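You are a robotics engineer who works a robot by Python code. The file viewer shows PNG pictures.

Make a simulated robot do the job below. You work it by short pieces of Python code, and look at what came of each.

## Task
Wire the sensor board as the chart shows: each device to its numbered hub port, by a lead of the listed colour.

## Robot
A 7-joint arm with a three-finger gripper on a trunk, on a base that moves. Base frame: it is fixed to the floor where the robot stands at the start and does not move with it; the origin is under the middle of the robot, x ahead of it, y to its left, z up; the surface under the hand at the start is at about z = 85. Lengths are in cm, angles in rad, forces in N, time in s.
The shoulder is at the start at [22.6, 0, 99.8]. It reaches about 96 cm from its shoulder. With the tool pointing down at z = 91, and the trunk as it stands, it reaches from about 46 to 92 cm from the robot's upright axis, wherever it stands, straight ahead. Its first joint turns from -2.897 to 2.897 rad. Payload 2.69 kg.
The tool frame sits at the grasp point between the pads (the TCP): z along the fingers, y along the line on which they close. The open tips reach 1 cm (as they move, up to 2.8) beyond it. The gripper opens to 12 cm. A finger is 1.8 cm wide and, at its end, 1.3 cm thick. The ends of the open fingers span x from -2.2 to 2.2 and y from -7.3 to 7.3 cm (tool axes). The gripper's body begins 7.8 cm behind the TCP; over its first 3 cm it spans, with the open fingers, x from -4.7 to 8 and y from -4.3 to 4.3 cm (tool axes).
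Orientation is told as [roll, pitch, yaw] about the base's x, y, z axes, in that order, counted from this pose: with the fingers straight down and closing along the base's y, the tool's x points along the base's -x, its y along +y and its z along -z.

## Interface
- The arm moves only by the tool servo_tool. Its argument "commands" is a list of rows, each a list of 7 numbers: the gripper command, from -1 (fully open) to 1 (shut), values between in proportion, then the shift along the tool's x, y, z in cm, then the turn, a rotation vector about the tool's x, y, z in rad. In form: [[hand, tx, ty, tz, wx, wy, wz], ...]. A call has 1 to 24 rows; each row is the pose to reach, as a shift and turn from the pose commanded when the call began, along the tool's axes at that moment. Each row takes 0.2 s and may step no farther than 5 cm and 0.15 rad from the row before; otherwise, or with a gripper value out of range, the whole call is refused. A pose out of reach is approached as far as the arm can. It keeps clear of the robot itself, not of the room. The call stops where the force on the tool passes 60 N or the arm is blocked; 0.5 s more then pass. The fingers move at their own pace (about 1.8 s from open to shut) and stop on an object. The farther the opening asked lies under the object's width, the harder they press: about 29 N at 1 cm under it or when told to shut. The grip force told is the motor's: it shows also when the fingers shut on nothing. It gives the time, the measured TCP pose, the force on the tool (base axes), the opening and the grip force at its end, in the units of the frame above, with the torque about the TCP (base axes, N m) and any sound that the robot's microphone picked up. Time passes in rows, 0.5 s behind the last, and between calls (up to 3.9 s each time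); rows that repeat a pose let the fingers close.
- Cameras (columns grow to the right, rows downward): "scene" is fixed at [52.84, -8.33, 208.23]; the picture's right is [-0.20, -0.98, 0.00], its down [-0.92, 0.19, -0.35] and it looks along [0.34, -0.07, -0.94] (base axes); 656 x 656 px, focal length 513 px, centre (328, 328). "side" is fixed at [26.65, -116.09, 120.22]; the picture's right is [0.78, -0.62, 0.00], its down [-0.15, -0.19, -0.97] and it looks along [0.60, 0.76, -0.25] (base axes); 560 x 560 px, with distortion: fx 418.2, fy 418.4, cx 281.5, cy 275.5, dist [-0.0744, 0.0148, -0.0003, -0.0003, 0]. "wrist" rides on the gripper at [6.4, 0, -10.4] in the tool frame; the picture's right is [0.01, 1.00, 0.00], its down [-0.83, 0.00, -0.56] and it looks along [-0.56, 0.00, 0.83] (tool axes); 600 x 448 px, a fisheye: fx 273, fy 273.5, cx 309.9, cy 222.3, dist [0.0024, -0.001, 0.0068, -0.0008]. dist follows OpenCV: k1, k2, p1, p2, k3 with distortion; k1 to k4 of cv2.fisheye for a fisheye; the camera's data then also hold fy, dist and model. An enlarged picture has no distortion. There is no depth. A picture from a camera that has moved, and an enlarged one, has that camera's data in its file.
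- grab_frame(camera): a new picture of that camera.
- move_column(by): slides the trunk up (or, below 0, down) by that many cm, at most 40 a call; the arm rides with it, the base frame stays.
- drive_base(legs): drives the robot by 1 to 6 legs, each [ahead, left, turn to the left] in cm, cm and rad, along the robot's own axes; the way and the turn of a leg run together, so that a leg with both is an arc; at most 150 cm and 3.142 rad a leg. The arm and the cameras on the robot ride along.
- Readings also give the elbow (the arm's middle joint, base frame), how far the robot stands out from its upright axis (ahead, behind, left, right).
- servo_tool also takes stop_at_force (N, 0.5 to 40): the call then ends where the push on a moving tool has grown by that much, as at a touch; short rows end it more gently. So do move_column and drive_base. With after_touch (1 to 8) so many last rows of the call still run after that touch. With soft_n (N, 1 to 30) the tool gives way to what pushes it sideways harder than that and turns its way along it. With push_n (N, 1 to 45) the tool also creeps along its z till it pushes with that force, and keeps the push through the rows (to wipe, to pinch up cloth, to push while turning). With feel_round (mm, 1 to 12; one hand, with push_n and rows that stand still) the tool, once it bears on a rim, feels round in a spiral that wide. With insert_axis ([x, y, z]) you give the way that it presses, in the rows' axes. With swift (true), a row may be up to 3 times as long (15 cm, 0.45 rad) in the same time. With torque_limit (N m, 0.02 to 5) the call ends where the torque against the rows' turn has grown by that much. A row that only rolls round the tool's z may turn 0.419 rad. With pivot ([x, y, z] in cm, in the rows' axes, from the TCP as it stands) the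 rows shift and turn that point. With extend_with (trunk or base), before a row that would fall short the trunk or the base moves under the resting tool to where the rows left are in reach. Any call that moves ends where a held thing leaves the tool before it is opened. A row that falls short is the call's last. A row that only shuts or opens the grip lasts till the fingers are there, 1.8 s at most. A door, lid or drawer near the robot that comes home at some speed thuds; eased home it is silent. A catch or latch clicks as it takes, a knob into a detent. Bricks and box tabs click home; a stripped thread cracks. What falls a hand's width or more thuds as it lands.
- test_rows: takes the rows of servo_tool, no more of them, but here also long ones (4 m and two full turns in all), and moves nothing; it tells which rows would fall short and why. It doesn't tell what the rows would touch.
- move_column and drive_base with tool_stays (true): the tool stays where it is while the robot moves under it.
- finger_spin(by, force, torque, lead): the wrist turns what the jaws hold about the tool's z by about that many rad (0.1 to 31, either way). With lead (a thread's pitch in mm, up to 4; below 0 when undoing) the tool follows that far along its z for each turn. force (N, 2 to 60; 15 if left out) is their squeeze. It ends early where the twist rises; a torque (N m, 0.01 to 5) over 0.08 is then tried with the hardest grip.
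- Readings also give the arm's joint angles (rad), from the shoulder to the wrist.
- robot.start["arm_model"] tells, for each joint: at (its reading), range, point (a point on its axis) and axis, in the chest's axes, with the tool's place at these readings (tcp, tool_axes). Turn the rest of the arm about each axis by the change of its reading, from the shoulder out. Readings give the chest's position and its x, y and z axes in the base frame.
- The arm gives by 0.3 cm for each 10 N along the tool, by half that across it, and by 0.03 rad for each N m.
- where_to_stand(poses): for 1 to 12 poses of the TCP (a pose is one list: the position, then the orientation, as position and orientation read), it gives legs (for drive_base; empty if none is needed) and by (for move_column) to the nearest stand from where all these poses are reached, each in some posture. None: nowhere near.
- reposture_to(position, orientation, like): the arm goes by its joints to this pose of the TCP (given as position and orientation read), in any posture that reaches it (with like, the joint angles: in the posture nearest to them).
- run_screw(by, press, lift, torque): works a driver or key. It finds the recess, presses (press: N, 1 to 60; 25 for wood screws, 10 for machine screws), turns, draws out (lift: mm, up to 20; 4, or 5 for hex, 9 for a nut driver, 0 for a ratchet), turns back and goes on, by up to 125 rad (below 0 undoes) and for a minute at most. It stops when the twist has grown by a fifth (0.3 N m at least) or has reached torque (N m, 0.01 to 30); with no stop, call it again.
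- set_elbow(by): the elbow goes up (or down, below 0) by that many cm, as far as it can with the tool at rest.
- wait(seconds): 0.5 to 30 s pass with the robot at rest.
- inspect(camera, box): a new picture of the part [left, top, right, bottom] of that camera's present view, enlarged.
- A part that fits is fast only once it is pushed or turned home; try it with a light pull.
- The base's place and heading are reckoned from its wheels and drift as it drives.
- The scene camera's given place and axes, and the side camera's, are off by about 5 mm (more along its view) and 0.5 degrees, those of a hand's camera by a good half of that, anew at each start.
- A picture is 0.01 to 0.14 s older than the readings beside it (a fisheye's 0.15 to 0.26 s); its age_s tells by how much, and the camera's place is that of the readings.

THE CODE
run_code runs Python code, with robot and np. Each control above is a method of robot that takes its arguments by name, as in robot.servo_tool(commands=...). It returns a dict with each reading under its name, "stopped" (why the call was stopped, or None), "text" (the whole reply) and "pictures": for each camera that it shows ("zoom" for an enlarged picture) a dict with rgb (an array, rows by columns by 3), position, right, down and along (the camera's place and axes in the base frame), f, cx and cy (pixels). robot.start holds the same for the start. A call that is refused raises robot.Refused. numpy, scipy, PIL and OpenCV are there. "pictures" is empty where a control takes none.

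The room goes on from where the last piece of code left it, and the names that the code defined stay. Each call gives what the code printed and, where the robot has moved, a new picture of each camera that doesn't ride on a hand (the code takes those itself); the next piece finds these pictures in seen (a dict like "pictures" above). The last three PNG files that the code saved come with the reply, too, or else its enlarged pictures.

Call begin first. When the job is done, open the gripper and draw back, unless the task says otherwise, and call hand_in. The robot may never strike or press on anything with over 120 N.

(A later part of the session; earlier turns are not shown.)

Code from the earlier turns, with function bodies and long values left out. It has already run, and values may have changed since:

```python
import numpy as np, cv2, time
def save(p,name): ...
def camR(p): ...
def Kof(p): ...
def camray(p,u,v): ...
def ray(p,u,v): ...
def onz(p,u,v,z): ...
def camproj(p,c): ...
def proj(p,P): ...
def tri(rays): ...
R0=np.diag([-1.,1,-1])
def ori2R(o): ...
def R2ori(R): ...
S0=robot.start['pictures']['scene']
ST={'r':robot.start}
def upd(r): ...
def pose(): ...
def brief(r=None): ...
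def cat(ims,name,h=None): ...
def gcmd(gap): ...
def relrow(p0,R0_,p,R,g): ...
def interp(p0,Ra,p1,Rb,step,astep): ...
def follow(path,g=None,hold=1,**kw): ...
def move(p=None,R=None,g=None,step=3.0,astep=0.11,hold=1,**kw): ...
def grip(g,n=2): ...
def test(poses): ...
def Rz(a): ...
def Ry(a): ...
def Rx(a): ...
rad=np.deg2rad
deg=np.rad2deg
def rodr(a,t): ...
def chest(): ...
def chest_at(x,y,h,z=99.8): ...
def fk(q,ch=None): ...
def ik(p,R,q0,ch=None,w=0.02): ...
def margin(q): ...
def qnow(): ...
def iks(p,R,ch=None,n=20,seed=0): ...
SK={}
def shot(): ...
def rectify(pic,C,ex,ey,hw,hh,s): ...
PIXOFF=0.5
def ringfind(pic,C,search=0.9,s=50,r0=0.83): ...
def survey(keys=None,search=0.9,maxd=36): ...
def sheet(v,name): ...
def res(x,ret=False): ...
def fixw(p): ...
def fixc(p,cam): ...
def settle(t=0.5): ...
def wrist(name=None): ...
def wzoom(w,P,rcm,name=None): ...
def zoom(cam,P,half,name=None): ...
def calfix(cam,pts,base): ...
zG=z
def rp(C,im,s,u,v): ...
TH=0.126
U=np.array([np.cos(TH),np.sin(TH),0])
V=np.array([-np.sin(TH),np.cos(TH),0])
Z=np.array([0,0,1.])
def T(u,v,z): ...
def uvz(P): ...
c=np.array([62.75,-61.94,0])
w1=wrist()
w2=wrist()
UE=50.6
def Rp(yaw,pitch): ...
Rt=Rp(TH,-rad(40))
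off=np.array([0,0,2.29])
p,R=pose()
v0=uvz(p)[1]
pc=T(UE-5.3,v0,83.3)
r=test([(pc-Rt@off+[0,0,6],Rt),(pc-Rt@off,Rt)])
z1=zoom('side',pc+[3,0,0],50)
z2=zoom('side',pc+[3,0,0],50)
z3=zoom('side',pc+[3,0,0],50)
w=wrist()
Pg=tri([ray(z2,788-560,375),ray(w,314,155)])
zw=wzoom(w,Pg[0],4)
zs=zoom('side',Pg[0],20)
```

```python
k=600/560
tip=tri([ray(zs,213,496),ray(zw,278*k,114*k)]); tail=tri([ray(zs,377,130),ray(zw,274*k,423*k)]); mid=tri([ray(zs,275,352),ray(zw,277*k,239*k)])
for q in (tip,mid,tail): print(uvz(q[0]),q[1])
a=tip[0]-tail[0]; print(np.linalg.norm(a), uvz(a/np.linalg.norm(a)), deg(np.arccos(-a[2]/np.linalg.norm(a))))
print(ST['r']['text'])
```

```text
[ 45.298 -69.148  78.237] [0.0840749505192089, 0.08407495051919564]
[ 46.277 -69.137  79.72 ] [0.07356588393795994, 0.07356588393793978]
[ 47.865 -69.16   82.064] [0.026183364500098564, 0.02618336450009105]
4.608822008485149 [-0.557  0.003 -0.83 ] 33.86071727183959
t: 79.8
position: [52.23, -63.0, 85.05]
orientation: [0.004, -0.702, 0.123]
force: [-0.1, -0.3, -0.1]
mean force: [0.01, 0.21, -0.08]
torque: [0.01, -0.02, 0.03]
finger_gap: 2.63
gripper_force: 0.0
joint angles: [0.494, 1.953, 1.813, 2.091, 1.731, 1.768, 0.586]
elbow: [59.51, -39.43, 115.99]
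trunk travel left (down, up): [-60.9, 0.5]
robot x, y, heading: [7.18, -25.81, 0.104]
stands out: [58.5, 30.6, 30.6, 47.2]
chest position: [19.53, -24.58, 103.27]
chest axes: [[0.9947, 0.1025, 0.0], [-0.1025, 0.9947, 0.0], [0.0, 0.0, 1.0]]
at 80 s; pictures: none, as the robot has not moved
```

```python
lib7=r'''
def cmask(rgb,col):
    f=cv2.GaussianBlur(rgb.astype(np.float32),(0,0),0.7)+4; r,g,b=f[...,0],f[...,1],f[...,2]
    if col=='g': s=(g-np.maximum(r,b))/g; lo,hi=0.14,0.30
    elif col=='b': s=(b-r)/b*(b>g); lo,hi=0.22,0.42
    else: s=(np.minimum(r,g*1.3)-b)/r*(g>0.6*r); lo,hi=0.50,0.68
    return np.clip((s-lo)/(hi-lo),0,1).astype(np.float32)
ANG=np.linspace(0,2*np.pi,28,endpoint=False)
def perp(a):
    e=np.cross(a,[0,0,1.]) if abs(a[2])<0.9 else np.cross(a,[1.,0,0]); e/=np.linalg.norm(e); return e,np.cross(a,e)
# s runs along the axis towards the pin, 0 = middle of the 2.6 cm body
PARTS={'cable':[(-3.0,.21),(-2.3,.21)],'cone':[(-2.3,.28),(-1.3,.39)],'body':[(-1.3,.57),(-1.22,.645),(0.5,.65)],'collar':[(0.5,.66),(1.3,.66)],'pin':[(1.3,.27),(2.1,.27),(2.25,.17),(2.31,.02)]}
def hull(pic,c,a,part):
    e,f=perp(a); ring=np.outer(np.cos(ANG),e)+np.outer(np.sin(ANG),f)
    P=np.vstack([c+a*s+ring*r for s,r in PARTS[part]]); uv=(proj(pic,P)-PIXOFF).astype(np.float32)
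    return cv2.convexHull(uv)[:,0]
def overlay(pic,c,a,col=(255,0,255),im=None):
    im=pic['rgb'].copy() if im is None else im
    for k in ['cone','body','collar','pin']: cv2.polylines(im,[np.round(hull(pic,c,a,k)*16).astype(np.int32)],True,col,1,cv2.LINE_AA,4)
    return im
def renderm(pic,c,a,x0,y0,W,H,sc):
    im=np.zeros((H,W),np.uint8); front=(np.array(pic['position'])-c)@a>0.5
    def fill(k,val): cv2.fillConvexPoly(im,np.round((((hull(pic,c,a,k)+.5-[x0,y0])*sc)-.5)*64).astype(np.int32),val,cv2.LINE_AA,6)
    for k in ['cable','cone','body']: fill(k,255)
    if front: fill('collar',0)
    return im
def fitplug(pics,col,c,a,plane=None,prior=(2.0,1.0),levels=(0.35,0.15,0.06),wts=None,zfix=None):
    """plane=(point,normal): keep the axis in that plane"""
    c=np.array(c,float); a=np.array(a,float); a/=np.linalg.norm(a); c00=c.copy(); a00=a.copy()
    Ms=[cmask(p['rgb'],col) for p in pics]; wts=wts or [1]*len(pics); info=None
    for lv in levels:
        data=[]
        for p,M in zip(pics,Ms):
            ppc=p['f']/((c-p['position'])@camR(p)[:,2]) if p.get('model')!='fisheye' else p['f']/np.linalg.norm(c-p['position'])
            sc=40/ppc; u,v=proj(p,c-0.6*a); h=3.4*ppc; x0,y0=u-h,v-h; W=H=int(2*h*sc)
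            A=np.array([[sc,0,(0.5-x0)*sc-.5],[0,sc,(0.5-y0)*sc-.5]])
            Mb=cv2.GaussianBlur(M,(0,0),max(0.3,0.4/sc))
            m=cv2.warpAffine(Mb,A,(W,H)); val=cv2.warpAffine(np.ones_like(M),A,(W,H))
            reg=np.zeros((H,W),np.uint8)
            for k in ['cone','body','collar']: cv2.fillConvexPoly(reg,np.round((hull(p,c,a,k)+.5-[x0,y0])*sc-.5).astype(np.int32),1)
            kk=int((0.2+2.5*lv)*40)*2+1; reg=cv2.dilate(reg,cv2.getStructuringElement(cv2.MORPH_ELLIPSE,(kk,kk))).astype(np.float32)*val
            data.append((p,x0,y0,W,H,sc,m,reg))
        e,f=perp(a); cc=c.copy(); aa=a.copy(); st=max(1,int(lv*40/1.5))
        def unp(x):
            n=aa+e*x[3]+f*x[4]; return cc+x[:3],n/np.linalg.norm(n)
        def fun(x):
            c_,a_=unp(x); out=[]
            for (p,x0,y0,W,H,sc,m,reg),wt in zip(data,wts):
                r=cv2.erode(renderm(p,c_,a_,x0,y0,W,H,sc),np.ones((2,2),np.uint8),anchor=(0,0)) if False else renderm(p,c_,a_,x0,y0,W,H,sc)
                r=cv2.GaussianBlur(r.astype(np.float32)/255,(0,0),0.8); r=np.clip((r-0.5)*1.6+0.5-0.35,0,0.95)/0.95
                d=cv2.GaussianBlur((r-m)*reg,(0,0),lv*40); out.append(d[::st,::st].ravel()*st*wt*np.sqrt(lv/0.06))
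            out.append((c_-c00)/prior[0]); out.append((a_-a00)/prior[1])
            if plane is not None: out.append([(c_-plane[0])@plane[1]*plane[2],a_@plane[1]*plane[2]*2])
            return np.concatenate(out)
        x=np.zeros(5); r0=fun(x); lam=1e-3
        for it in range(14):
            hs=np.array([1,1,1,.6,.6])*max(0.03,lv/4)
            J=np.stack([(fun(x+np.eye(5)[i]*hs[i])-fun(x-np.eye(5)[i]*hs[i]))/(2*hs[i]) for i in range(5)],1); Hs=J.T@J; ok=False
            for t in range(6):
                dx=-np.linalg.solve(Hs+lam*np.diag(np.diag(Hs)),J.T@r0); r1=fun(x+dx)
                if r1@r1<r0@r0: x=x+dx; r0=r1; lam/=3; ok=True; break
                lam*=6
            if not ok or np.abs(dx).max()<0.003: break
        c,a=unp(x)
    ious=[]
    for (p,x0,y0,W,H,sc,m,reg) in data:
        r=(renderm(p,c,a,x0,y0,W,H,sc)>200)*(reg>0); mm=(m>0.5)*(reg>0); ious.append(round(float((r&mm).sum()/max(1,(r|mm).sum())),2))
    return c,a,ious
def crop(pic,im,c,rcm=3.2,n=400):
    ppc=pic['f']/((c-pic['position'])@camR(pic)[:,2]); u,v=proj(pic,c); h=rcm*ppc; s=n/(2*h)
    return cv2.warpAffine(im,np.array([[s,0,-(u-h)*s],[0,s,-(v-h)*s]]),(n,n),flags=cv2.INTER_CUBIC)
def showfit(pics,c,a,name,rcm=3.2,n=400): cat([crop(p,overlay(p,c,a),c,rcm,n) for p in pics],name)
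'''
open('lib7.py','w').write(lib7); exec(lib7)
t0=time.time(); c,a,io=fitplug([zs,zw],'g',Pg[0]+[0.5,0.3,0.4],[-0.3,0,-1]); print(time.time()-t0,uvz(c),uvz(a),io)
print(uvz((tip[0]+tail[0])/2))
showfit([zs,zw],c,a,'a.png'); cH,aH=c,a
c,a,io=fitplug([zG],'g',[62.4,-62.2,85.65],[-1,0,0],plane=(np.array([0,0,85.65]),Z,100)); print(c,a,io); showfit([zG],c,a,'b.png')
c,a,io=fitplug([zw],'g',cH+[0.3,0,0.2],[-0.3,0,-1]); print('mono',uvz(c),uvz(a),io)
```

```text
1.0026018619537354 [ 46.503 -69.156  80.088] [-0.649  0.002 -0.761] [0.64, 0.94]
[ 46.582 -69.154  80.151]
[ 62.681 -61.974  85.65 ] [-0.993 -0.116 -0.003] [0.96]
mono [ 46.504 -69.165  80.154] [-0.51  -0.001 -0.86 ] [0.97]
at 80 s; pictures: a.png, b.png
```

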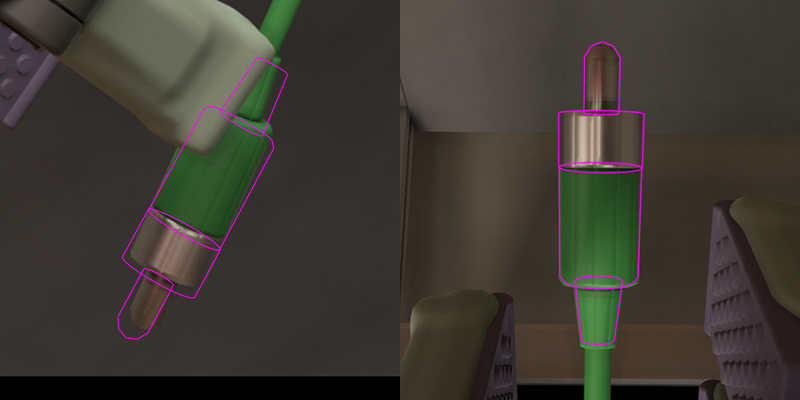

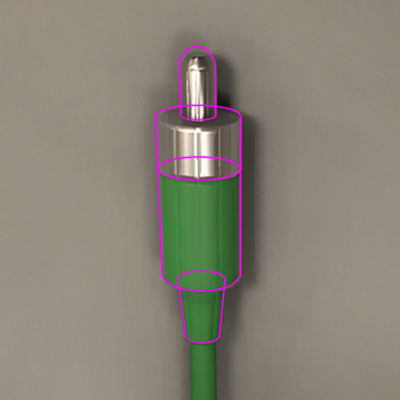

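```python
cH=(tip[0]+tail[0])/2
move(cH-Rt@np.array([0.2,0,1.9]),Rt,step=1.0); grip(1,3); brief()
Rt2=Rp(TH,-rad(55)); pc=T(45.2,-69.15,77.3)
print(test([(pc-Rt2@np.array([0.2,0,1.9]),Rt2)])['text'])
move(pc-Rt2@np.array([0.2,0,1.9]),Rt2,step=0.7,astep=0.05); settle(1.0); brief()
grip(gcmd(3.2),4); 
move(pose()[0]-Rt2[:,2]*3+[0,0,1.5],Rt2,step=1.0); settle(3.0)
def measure_hang(c0,col,a0=(-0.25,0,-1),name='a.png',side=True):
    w=wrist(); zw=wzoom(w,c0,5); pics=[zw]+([zoom('side',c0,32)] if side else [])
    c,a,io=fitplug(pics,col,c0,a0,levels=(0.8,0.35,0.15,0.06)); showfit(pics,c,a,name,4.5,500)
    print('hang',uvz(c),uvz(a),'tilt',round(deg(np.arccos(-a[2])),1),io); return c,a
cH,aH=measure_hang(pc,'g')
```

```text
t 82.4 p [53.86, -62.98, 81.79] o [0.006, -0.694, 0.122] F [0.8, -0.1, 0.2] T [0.02, 0.03, 0.0] gap 1.28 gf 28.9 stop None
every row is in reach
t 85.1 p [52.0, -63.05, 78.56] o [-0.008, -0.962, 0.132] F [0.8, 0.3, 0.3] T [0.03, 0.01, 0.01] gap 1.28 gf 29.0 stop None
hang [ 52.262 -67.37   75.314] [ 0.952  0.088 -0.295] tilt 72.9 [0.0, 0.0]
at 91 s; pictures: scene, side, a.png
```

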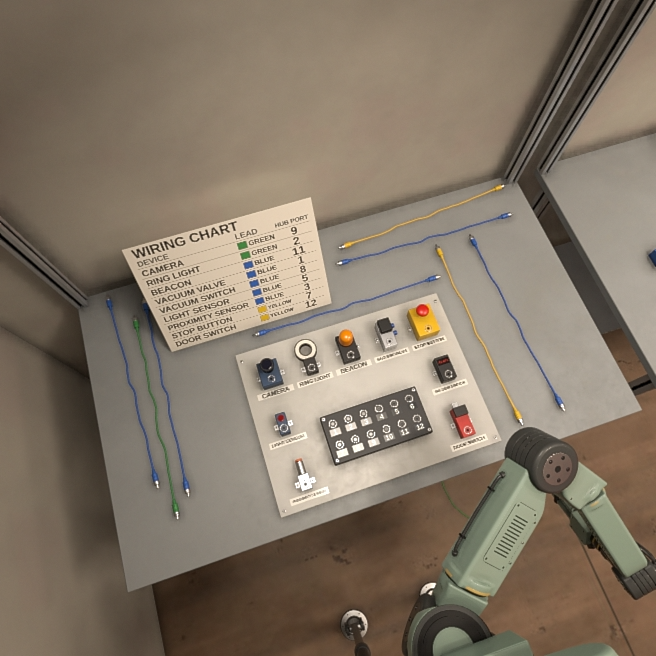

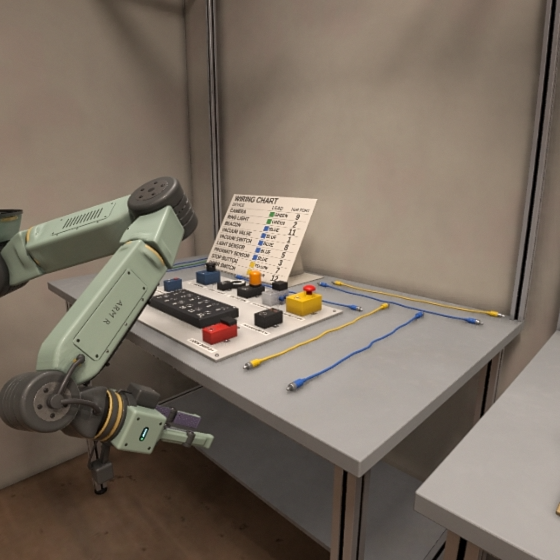

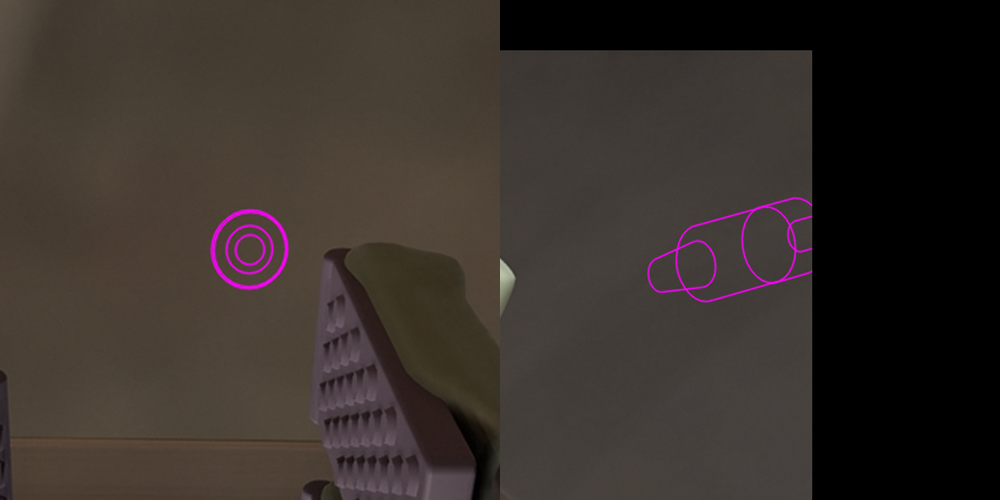

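```python
print(ST['r']['text'])
z=fixc(robot.inspect(camera='scene',box=[400,440,540,580])['pictures']['zoom'],'scene'); save(z,'a.png'); zfl=z
w=wrist('w.png')
print(onz(fixc(S0,'scene'),455,500,0))
```

```text
t: 91.1
position: [49.54, -63.42, 81.77]
orientation: [-0.008, -0.962, 0.132]
force: [0.2, -0.2, 0.3]
mean force: [0.07, 0.13, 0.14]
torque: [-0.02, 0.0, 0.0]
finger_gap: 3.19
gripper_force: 0.0
joint angles: [0.749, 1.911, 2.026, 2.063, 1.819, 1.918, 0.374]
elbow: [55.13, -46.59, 113.44]
trunk travel left (down, up): [-60.9, 0.5]
robot x, y, heading: [7.18, -25.81, 0.104]
stands out: [53.3, 30.6, 30.6, 47.0]
chest position: [19.57, -24.48, 103.02]
chest axes: [[0.9947, 0.1025, 0.0], [-0.1025, 0.9947, 0.0], [0.0, 0.0, 1.0]]
[ 49.742 -57.267   0.   ]
at 91 s; pictures: a.png, w.png
```

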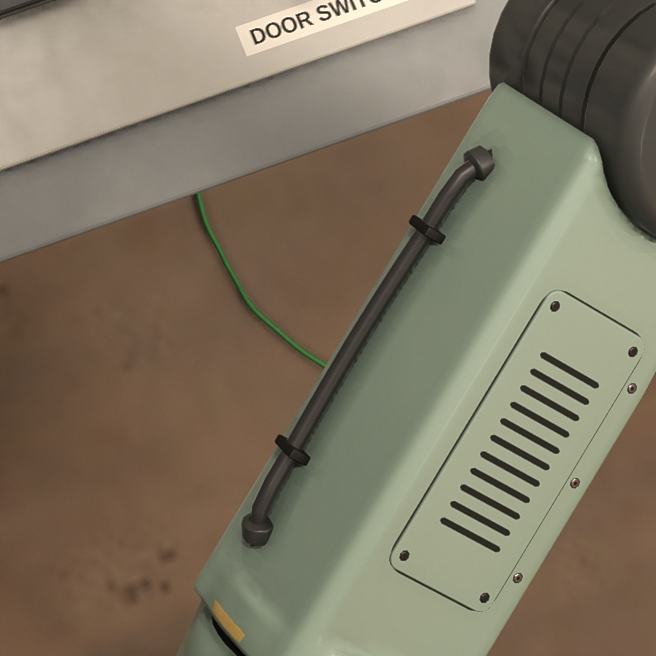

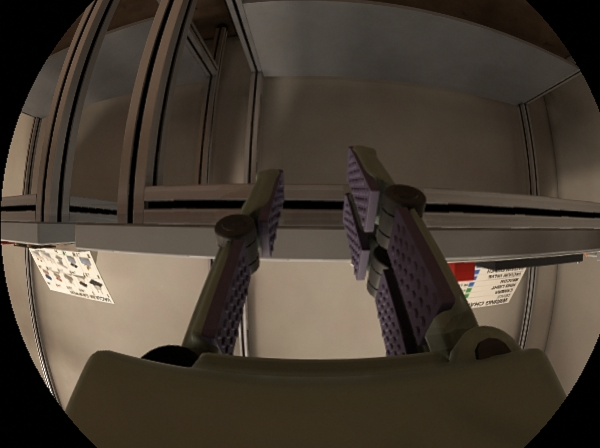

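```python
P=np.array([42,-70,84.]); print(test([(P,Rp(TH,-0.1))])['text'])
move(P,Rp(TH,-0.1),g=gcmd(8)); settle(); print(ST['r']['text'])
w=wrist('w.png'); z=wzoom(w,[50,-60,0],40,'a.png'); zfl2=z
```

```text
every row is in reach
t: 93.8
position: [42.03, -69.98, 83.98]
orientation: [0.008, -0.1, 0.13]
force: [0.1, -0.2, -0.3]
mean force: [0.14, -0.01, 0.15]
torque: [0.01, -0.03, 0.02]
finger_gap: 8.0
gripper_force: 0.1
joint angles: [0.515, 1.754, 1.593, 1.873, 1.463, 1.576, 0.731]
elbow: [60.32, -41.17, 109.58]
trunk travel left (down, up): [-60.9, 0.5]
robot x, y, heading: [7.18, -25.81, 0.104]
stands out: [59.0, 30.6, 30.6, 53.7]
chest position: [19.57, -24.48, 103.02]
chest axes: [[0.9947, 0.1025, 0.0], [-0.1025, 0.9947, 0.0], [0.0, 0.0, 1.0]]
at 94 s; pictures: scene, side, w.png, a.png
```

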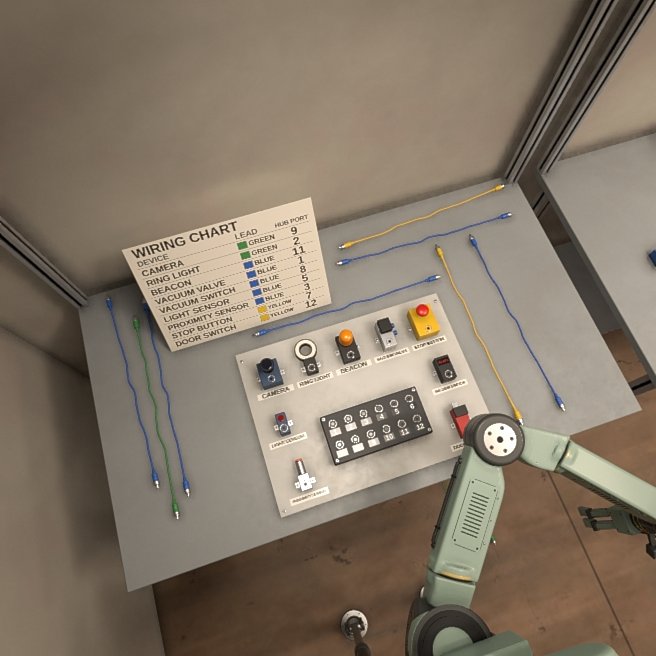

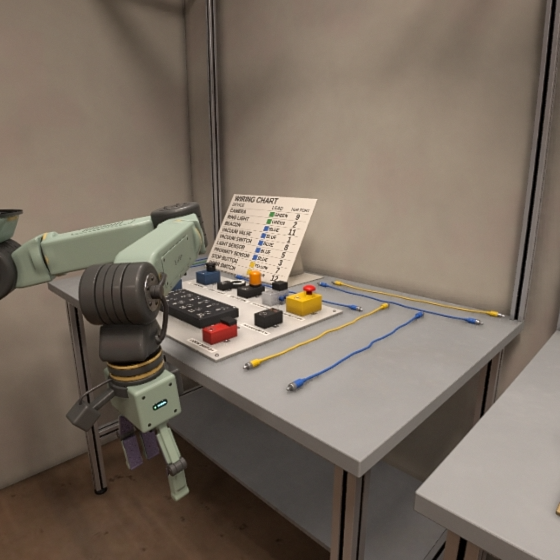

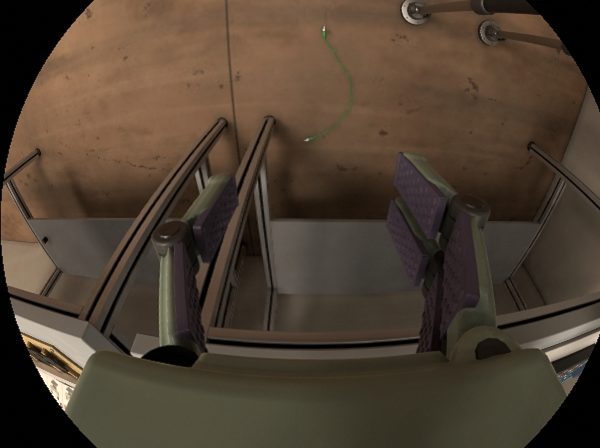

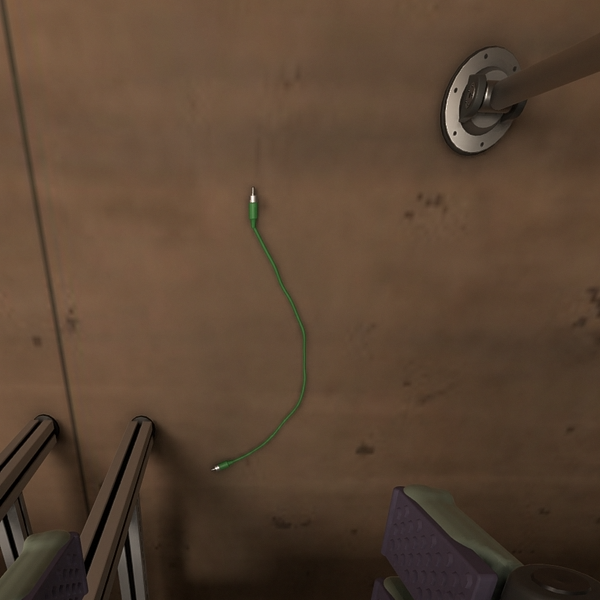

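```python
c,a,io=fitplug([zfl2],'g',onz(zfl2,253.5,206,0.65),[-1,-0.1,0],plane=(np.array([0,0,0.65]),Z,100)); print(c,a,io); cF,aF=c,a
print(onz(zfl2,222,466,0.65),onz(zfl2,143,425,0),onz(zfl2,483,100,0))
move([42,-70,92],Rp(TH,0)); move([42,-70,92],Rp(1.7,0)); move([42,-70,92],Rp(3.2,-0.45)); settle(); w=wrist('w.png'); print(ST['r']['text'])
```

```text
[ 33.817 -66.626   0.648] [-0.969 -0.246  0.005] [0.85]
[ 71.996 -65.688   0.65 ] [ 66.637 -80.999   0.   ] [ 18.979 -38.875   0.   ]
t: 102.4
position: [42.06, -70.06, 91.9]
orientation: [0.002, -0.454, -3.08]
force: [-0.1, 0.9, 0.0]
mean force: [-0.09, 0.28, -0.04]
torque: [0.02, 0.02, 0.01]
finger_gap: 8.0
gripper_force: 0.0
joint angles: [0.33, 1.899, 1.595, 1.721, 0.824, 1.323, -1.923]
elbow: [61.54, -34.61, 114.71]
trunk travel left (down, up): [-60.9, 0.5]
robot x, y, heading: [7.18, -25.81, 0.104]
stands out: [61.2, 30.6, 30.6, 53.9]
chest position: [19.57, -24.47, 103.04]
chest axes: [[0.9947, 0.1025, 0.0], [-0.1025, 0.9947, 0.0], [0.0, 0.0, 1.0]]
at 102 s; pictures: scene, side, w.png
```

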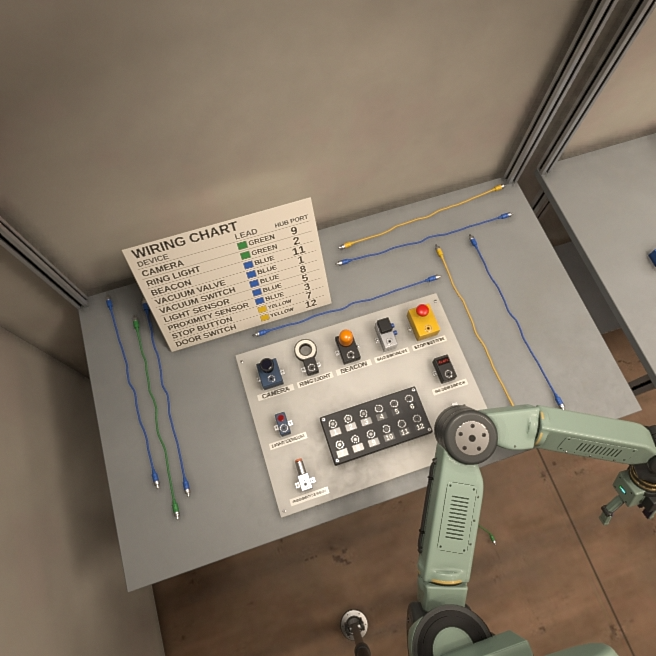

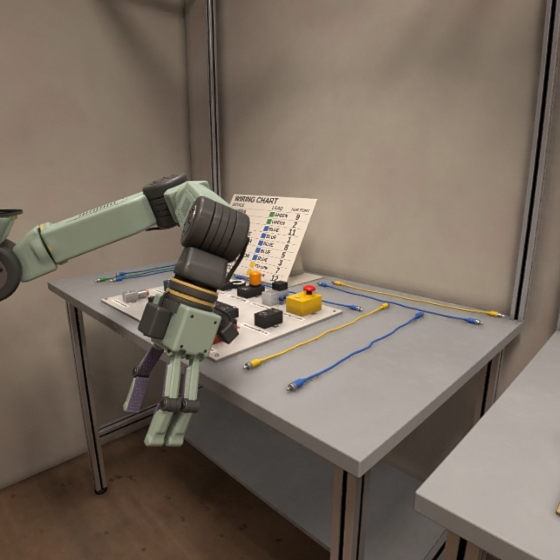

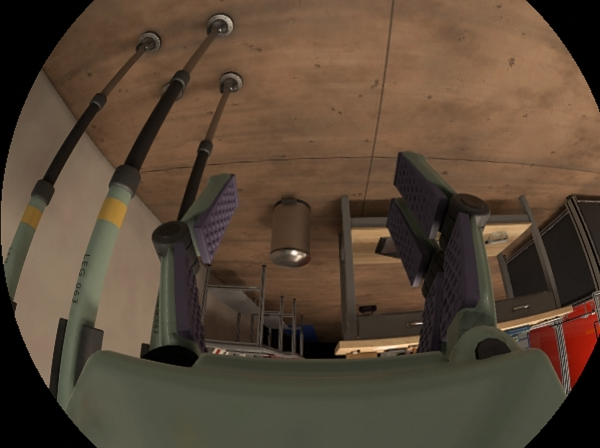

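```python
print(onz(w,290,200,0),onz(w,345,197,0),onz(w,525,198,0))
move([42,-70,92],Rp(1.7,0)); move([42,-68,92],Rp(0.25,0))
ch=chest_at(-26,-50,-0.28,44)
for zc,zt in [(103,75),(44,16),(44,3)]:
    ch=chest_at(-26,-50,-0.28,zc); q,e=ik(np.array([33.8,-66.6,zt]),Rp(0.25,0),np.array([-0.9,1.9,1.2,1.9,1.1,1.7,1.6]),ch); print(q,e,fk(q,ch)[2][3])
print(robot.where_to_stand(poses=[[33.8,-66.6,2.95,0,0,0.25],[33.8,-66.6,20,0,0,0.25]]))
```

```text
[-89.484 -65.624   0.   ] [-83.484 -99.639   0.   ] [ -67.067 -239.503    0.   ]
[-1.1    1.565  1.695  2.176  1.646  1.472  1.532] 0.0004504576089558724 [ 22.872 -32.333 102.365]
[-1.1    1.565  1.695  2.176  1.646  1.472  1.532] 0.00045040696293452897 [ 22.872 -32.333  43.365]
[-1.075  1.381  1.945  2.06   1.922  1.34   1.55 ] 0.00039030117687697467 [ 22.683 -33.493  35.952]
{'stopped': None, 'text': 'legs: []\nby: -40.0', 'legs': [], 'by': -40.0, 'pictures': {}}
at 109 s; pictures: scene, side
```

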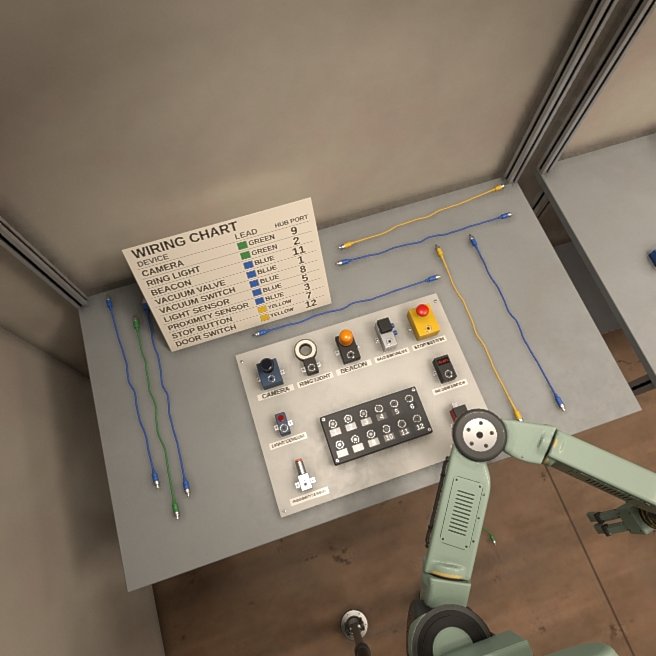

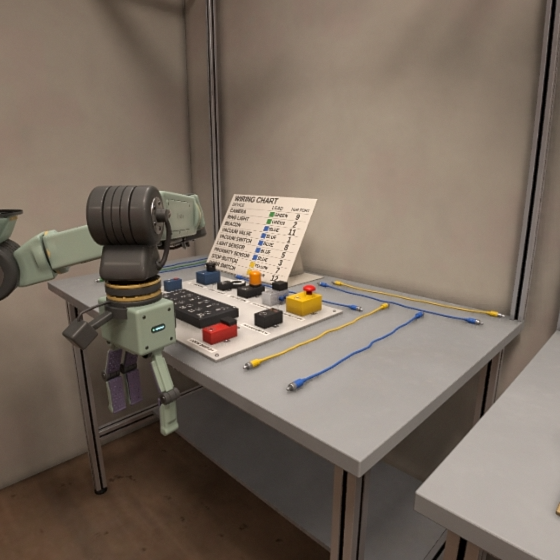

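```python
r=upd(robot.drive_base(legs=[[-27,0,0]])); brief()
move([32,-66.6,88],Rp(0.25,0)); print(ST['r']['elbow'])
r=upd(robot.move_column(by=-35)); brief()
r=upd(robot.move_column(by=-22)); brief()
move([33,-66.6,14],Rp(0.25,0)); settle(); print(ST['r']['text'])
def measure_flat(c0,col,a0,z=85.65,name='a.png'):
    w=wrist(); zw=wzoom(w,c0,5.5)
    c,a,io=fitplug([zw],col,c0,a0,plane=(np.array([0,0,z]),Z,100),levels=(0.8,0.35,0.15,0.06)); 
    if name: cat([crop(zw,overlay(zw,c,a),c,5,448),w],name)
    print('flat',c,a,'uv',uvz(c),io); return c,a,io[0]
cF,aF,_=measure_flat(cF,'g',aF,0.65)
```

```text
t 111.2 p [15.48, -70.56, 92.06] o [0.0, 0.0, 0.255] F [-0.9, 0.1, -1.1] T [-0.01, -0.02, -0.01] gap 8.0 gf 0.0 stop None
[38.47, -31.23, 107.63]
t 117.8 p [31.83, -66.59, 53.12] o [0.0, 0.0, 0.255] F [0.2, 0.0, -0.8] T [0.05, 0.0, 0.0] gap 8.0 gf 0.0 stop None
t 120.0 p [31.8, -66.43, 38.64] o [0.0, 0.0, 0.255] F [-0.3, 0.1, 0.7] T [-0.01, -0.03, 0.0] gap 8.0 gf 0.0 stop None
t: 122.8
position: [33.12, -66.61, 14.07]
orientation: [-0.001, 0.001, 0.247]
force: [0.3, -0.5, -0.2]
mean force: [-0.01, -0.05, 0.17]
torque: [0.0, -0.02, -0.02]
finger_gap: 8.0
gripper_force: 0.0
joint angles: [0.173, 1.372, 1.812, 1.684, 1.799, 1.36, 1.094]
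elbow: [37.47, -31.78, 46.02]
trunk travel left (down, up): [-11.4, 50.0]
robot x, y, heading: [-19.81, -28.19, 0.104]
stands out: [63.2, 30.6, 30.6, 49.8]
chest position: [-7.12, -27.09, 53.87]
chest axes: [[0.9945, 0.1045, 0.0], [-0.1045, 0.9945, 0.0], [0.0, 0.0, 1.0]]
flat [ 34.134 -66.293   0.649] [-0.972 -0.234 -0.003] uv [ 25.532 -70.057   0.649] [0.88]
at 123 s; pictures: scene, side, a.png
```

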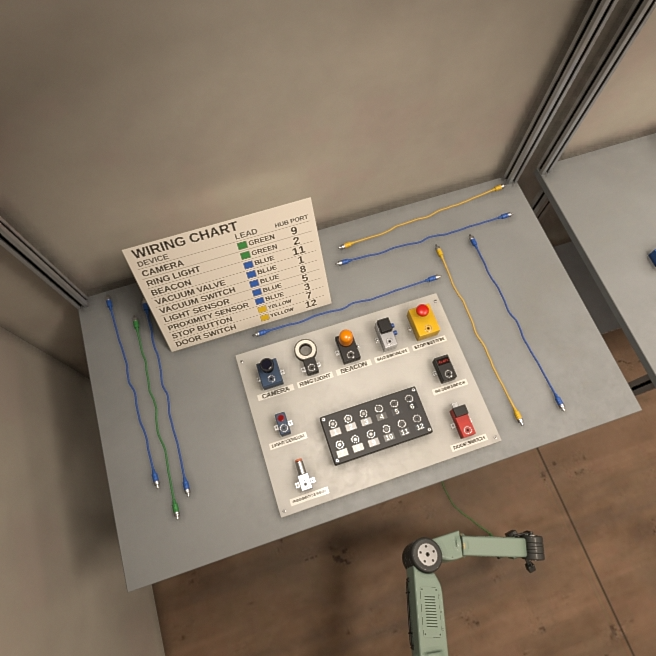

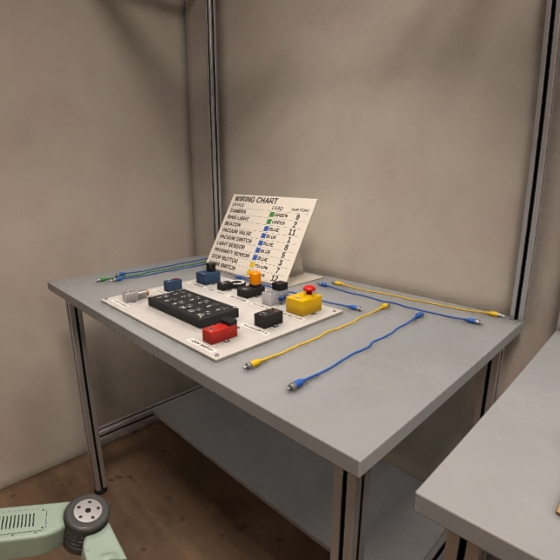

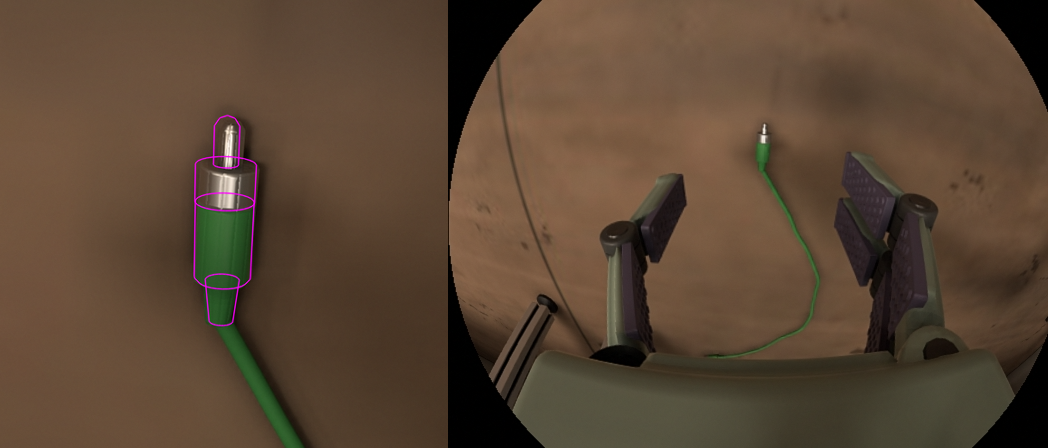

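```python
yaw=np.arctan2(-aF[1],-aF[0]); Rg=Rp(yaw,0)
move([cF[0],cF[1],7],Rg,g=gcmd(3.0)); move([cF[0],cF[1],3.6],Rg,step=1.2); settle(); brief()
r=upd(robot.servo_tool(commands=[[ST['g'],0,0,0.1*i,0,0,0] for i in range(1,17)],stop_at_force=3)); brief()
move(pose()[0]+[0,0,0.12],Rg); w1=wrist()
grip(1,3); brief()
move(pose()[0]+[-2,0,10],Rg,step=1.5); settle(); brief(); w2=wrist(); cat([w1,w2],'w.png')
```

```text
t 125.4 p [34.12, -66.2, 3.63] o [0.003, 0.002, 0.23] F [-0.5, -0.5, 0.5] T [-0.02, -0.02, 0.03] gap 3.02 gf 0.0 stop None
t 127.9 p [34.37, -66.24, 2.92] o [0.003, 0.0, 0.23] F [-0.6, 0.1, 0.3] T [0.0, 0.01, -0.01] gap 3.02 gf 0.1 stop stopped in row 10: the force on the tool changed by as much as was asked; the commanded pose now lies on the row's line, as far along as the tool got
t 129.8 p [34.29, -66.13, 2.94] o [0.001, 0.001, 0.238] F [0.2, -0.2, 0.5] T [-0.01, -0.02, -0.03] gap 1.29 gf 28.6 stop None
t 132.1 p [32.42, -66.16, 12.88] o [-0.002, 0.0, 0.239] F [-0.4, 0.7, -1.1] T [0.02, 0.0, 0.0] gap 1.29 gf 28.4 stop None
at 132 s; pictures: scene, side, w.png
```

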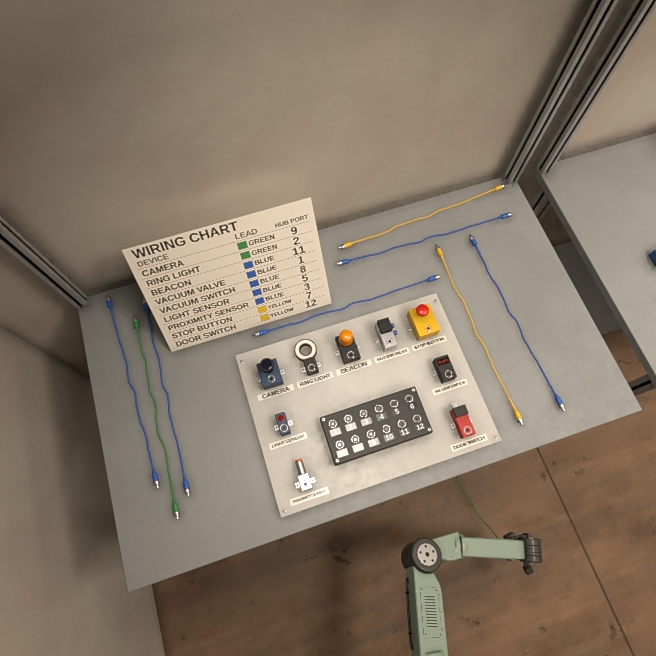

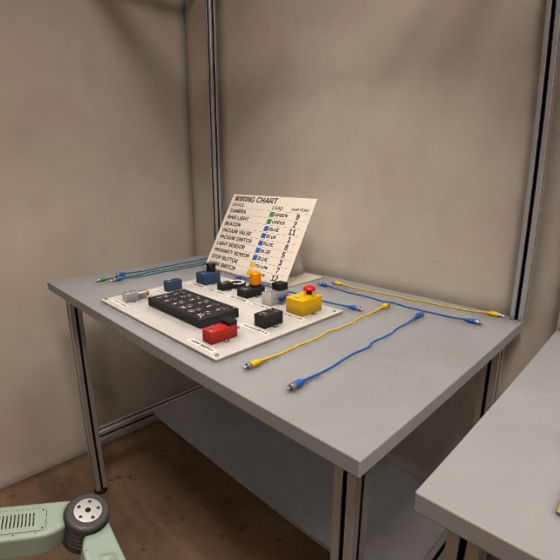

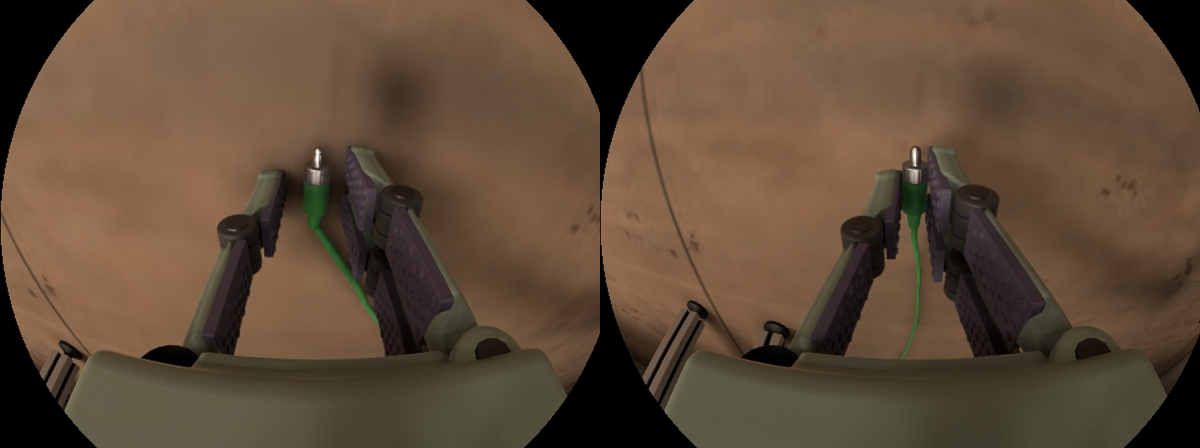

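```python
move([30,-62,38],Rg,step=2.0); 
r=upd(robot.move_column(by=25)); r=upd(robot.move_column(by=24.5)); brief(); print(ST['r']['trunk travel left (down, up)'])
move([36,-45,100],Rp(1.6,0),step=2.0,astep=0.08); move([42,-30,108],Rp(3.2,0.3),step=2.0,astep=0.08); brief()
print(test([(np.array([42,-22,141.]),Rp(3.27,1.1))])['text'])
move([42,-22,141],Rp(3.27,1.1),step=2.0,astep=0.06); settle(2); print(ST['r']['text'])
```

```text
t 142.1 p [29.82, -62.03, 87.54] o [-0.003, -0.002, 0.231] F [0.4, -0.5, 0.1] T [-0.04, 0.04, -0.02] gap 1.29 gf 29.1 stop None
[-61.0, 0.3]
t 151.1 p [41.84, -29.96, 108.1] o [0.005, 0.306, -3.081] F [-0.5, 0.0, -0.7] T [-0.04, -0.01, -0.02] gap 1.33 gf 28.8 stop None
every row is in reach
MISS 0.4310452412450474 0.0038507727185468814 t: 155.0
position: [42.39, -21.84, 141.09]
orientation: [-0.006, 1.099, -3.016]
force: [0.6, 0.4, -0.2]
torque: [0.02, 0.01, -0.02]
finger_gap: 1.33
gripper_force: 28.8
joint angles: [-1.101, 2.161, 0.442, 1.735, 1.634, 1.806, -0.888]
elbow: [14.23, -0.15, 125.85]
joints allow a turn about the tool's z of: [3.84, -2.094]
trunk travel left (down, up): [-61.0, 0.3]
robot x, y, heading: [-19.81, -28.19, 0.104]
stands out: [65.8, 30.6, 31.8, 30.6]
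chest position: [-7.14, -27.1, 103.28]
chest axes: [[0.9945, 0.1045, -0.0003], [-0.1045, 0.9945, 0.0], [0.0003, 0.0001, 1.0]]
t: 157.0
position: [42.35, -21.85, 141.09]
orientation: [-0.006, 1.099, -3.017]
force: [0.6, -1.1, -0.2]
mean force: [-0.03, -0.11, -0.21]
torque: [0.01, 0.02, 0.03]
finger_gap: 1.33
gripper_force: 28.7
joint angles: [-1.101, 2.161, 0.442, 1.735, 1.634, 1.806, -0.888]
elbow: [14.23, -0.15, 125.85]
trunk travel left (down, up): [-61.0, 0.3]
robot x, y, heading: [-19.81, -28.19, 0.104]
stands out: [65.7, 30.6, 31.8, 30.6]
chest position: [-7.16, -27.1, 103.29]
chest axes: [[0.9945, 0.1045, 0.0], [-0.1045, 0.9945, 0.0], [0.0, 0.0, 1.0]]
at 157 s; pictures: scene, side
```

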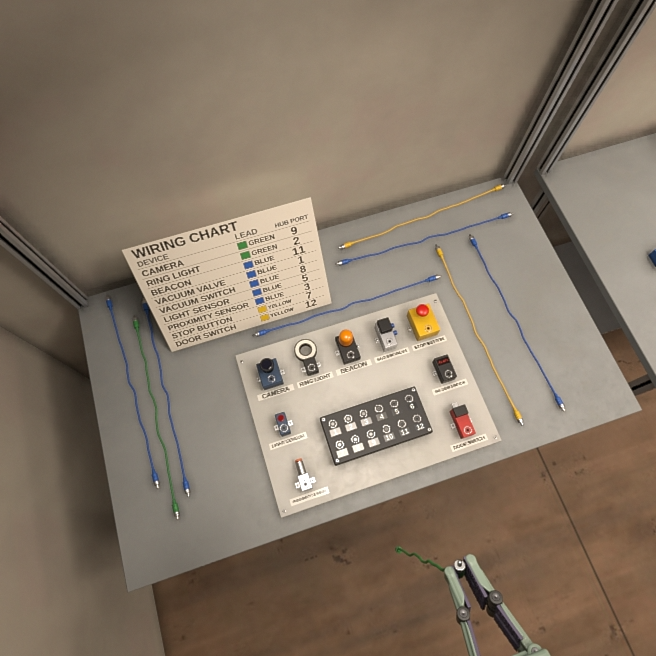

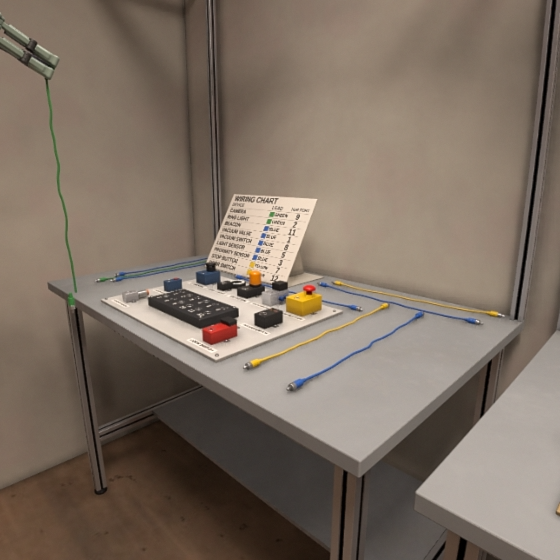

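```python
move(pose()[0]+[0,0,2],step=1.0)
r=upd(robot.drive_base(legs=[[27,0,0]])); settle(3); brief(); print(ST['r']['robot x, y, heading'])
Ra=Rp(3.27,1.1)
path=[(T(62,4,141),Ra),(T(62,4,135),Ra),(T(70,4,128),Rp(3.27,0.9)),(T(82,3,112),Rp(3.27,0.6)),(T(90,0,98),Rp(3.0,0.25))]
print(test(path)['text'])
move(*path[0],step=1.2); settle(3); brief()
z=zoom('side',T(60,4,90),40,'a.png')
```

```text
t 166.8 p [68.73, -19.16, 143.02] o [-0.005, 1.098, -3.016] F [0.8, -0.4, -0.6] T [0.0, 0.01, -0.01] gap 1.33 gf 29.2 stop None
[6.86, -25.42, 0.105]
every row is in reach
t 176.2 p [61.02, 11.59, 141.01] o [-0.005, 1.098, -3.016] F [0.7, 0.5, -0.6] T [-0.01, 0.0, 0.02] gap 1.28 gf 29.1 stop None
at 176 s; pictures: scene, side, a.png
```

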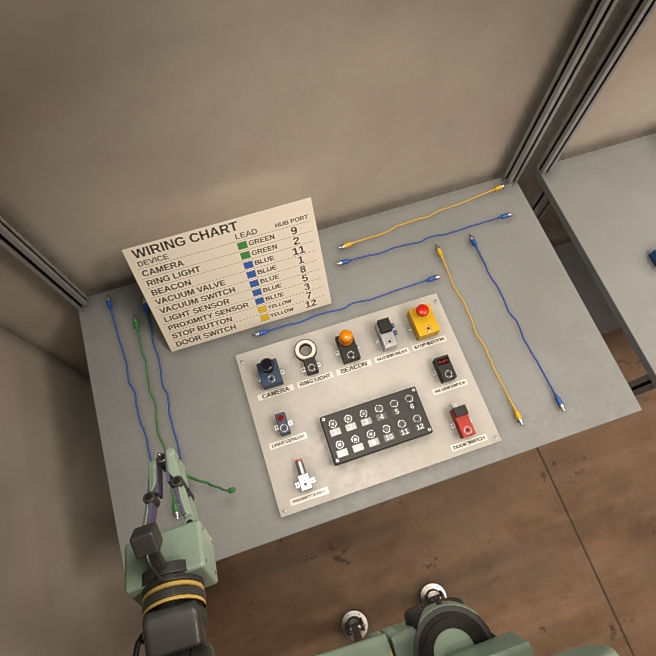

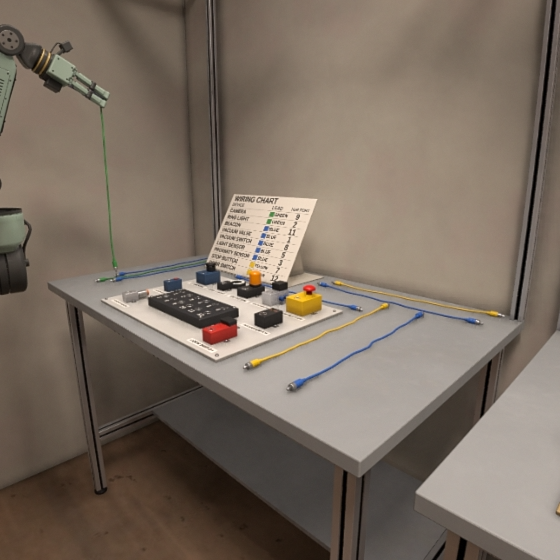

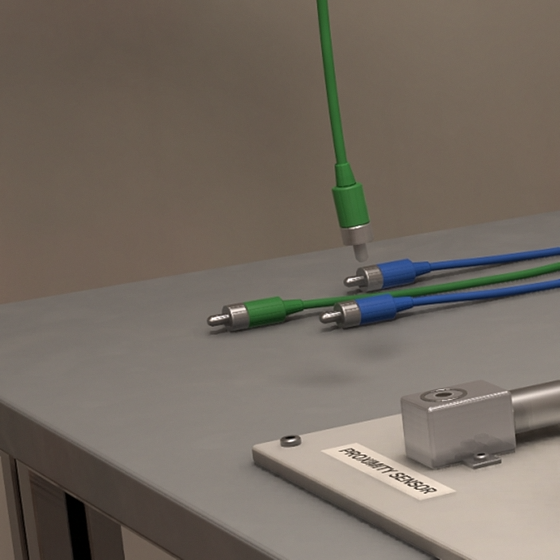

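```python
path=[(T(90,2,141),Ra),(T(90,2,134.5),Ra),(T(80,5,129),Rp(2.9,0.9)),(T(68,9,113),Rp(2.3,0.5)),(T(61,8,97),Rp(1.7,0.0)),(T(60,2,90),Rp(1.7,0.0))]
print(test(path)['text'])
move(*path[0],step=1.2); settle(2)
for pp in path[1:]: move(*pp,step=1.3,astep=0.06,hold=0)
settle(); brief(); w=wrist('w.png')
```

```text
every row is in reach
t 197.4 p [59.24, 9.37, 90.03] o [0.001, 0.001, 1.698] F [-0.5, 0.8, 0.0] T [0.0, -0.05, 0.01] gap 1.28 gf 28.4 stop None
at 197 s; pictures: scene, side, w.png
```

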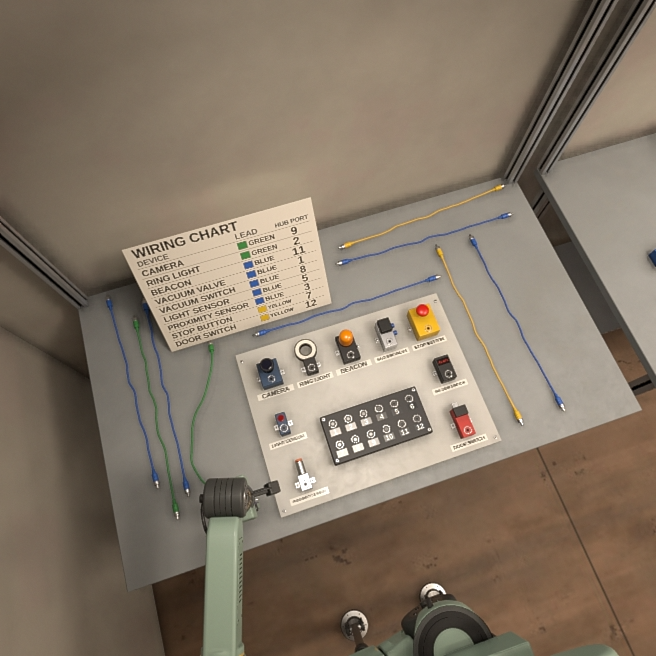

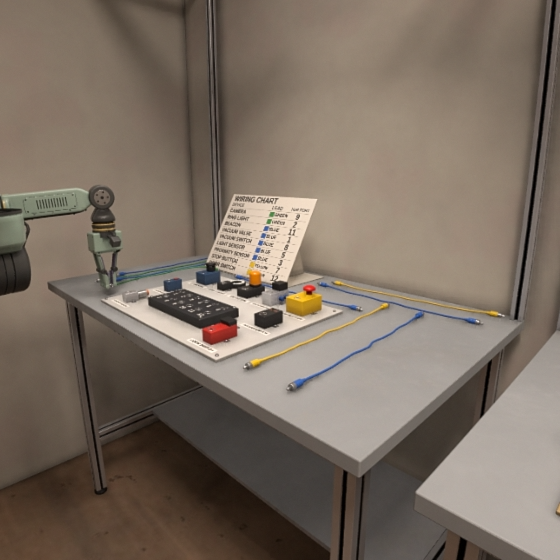

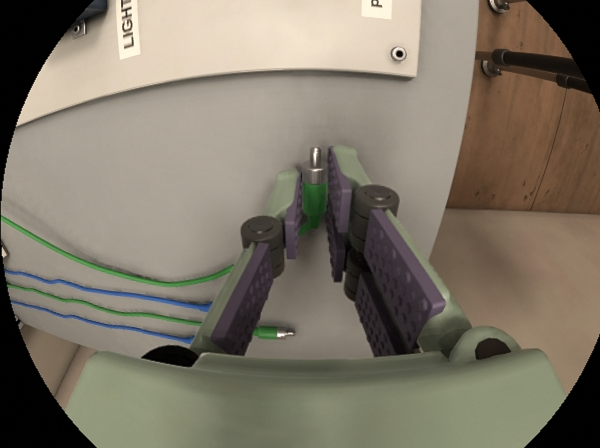

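```python
move(T(60,2,87.98),Rp(1.7,0),step=0.8); grip(gcmd(3.0),3); move(T(60,2,96),Rp(1.7,0),g=gcmd(3.0)); 
SK0={k:v.copy() for k,v in SK.items()}   # reference map
move(T(64,-16,101),Rp(1.7,0),g=-1); settle(); va=survey(['1','2','7','8','light','prox'],search=1.0); sheet(va,'a.png')
move(T(66,-33,101),Rp(TH,0)); settle(); vb=survey(['1','3','4','6','7','9','10','12','door','ring','beacon','valve'],search=1.0); sheet(vb,'b.png')
for v in (va,vb):
    for k,o in v['obs'].items(): print(k,round(o['score'],2),o['P']-SK[k])
```

```text
1 0.92 [-0.058  0.535  0.   ]
2 0.92 [-0.041  0.518  0.   ]
7 0.94 [-0.088  0.521  0.   ]
8 0.94 [-0.072  0.503  0.   ]
light 0.68 [-0.098  0.598  0.   ]
prox 0.18 [-0.66  -0.125  0.   ]
1 0.76 [-0.062  0.766  0.   ]
3 0.87 [-0.018  0.763  0.   ]
4 0.9 [-0.002  0.758  0.   ]
6 0.83 [0.023 0.736 0.   ]
7 0.8 [-0.074  0.749  0.   ]
9 0.89 [-0.033  0.74   0.   ]
10 0.89 [-0.015  0.722  0.   ]
12 0.9 [0.022 0.717 0.   ]
door 0.91 [0.063 0.662 0.   ]
beacon 0.63 [-0.023  0.814  0.   ]
valve 0.4 [0.021 0.812 0.   ]
at 207 s; pictures: scene, side, a.png, b.png
```

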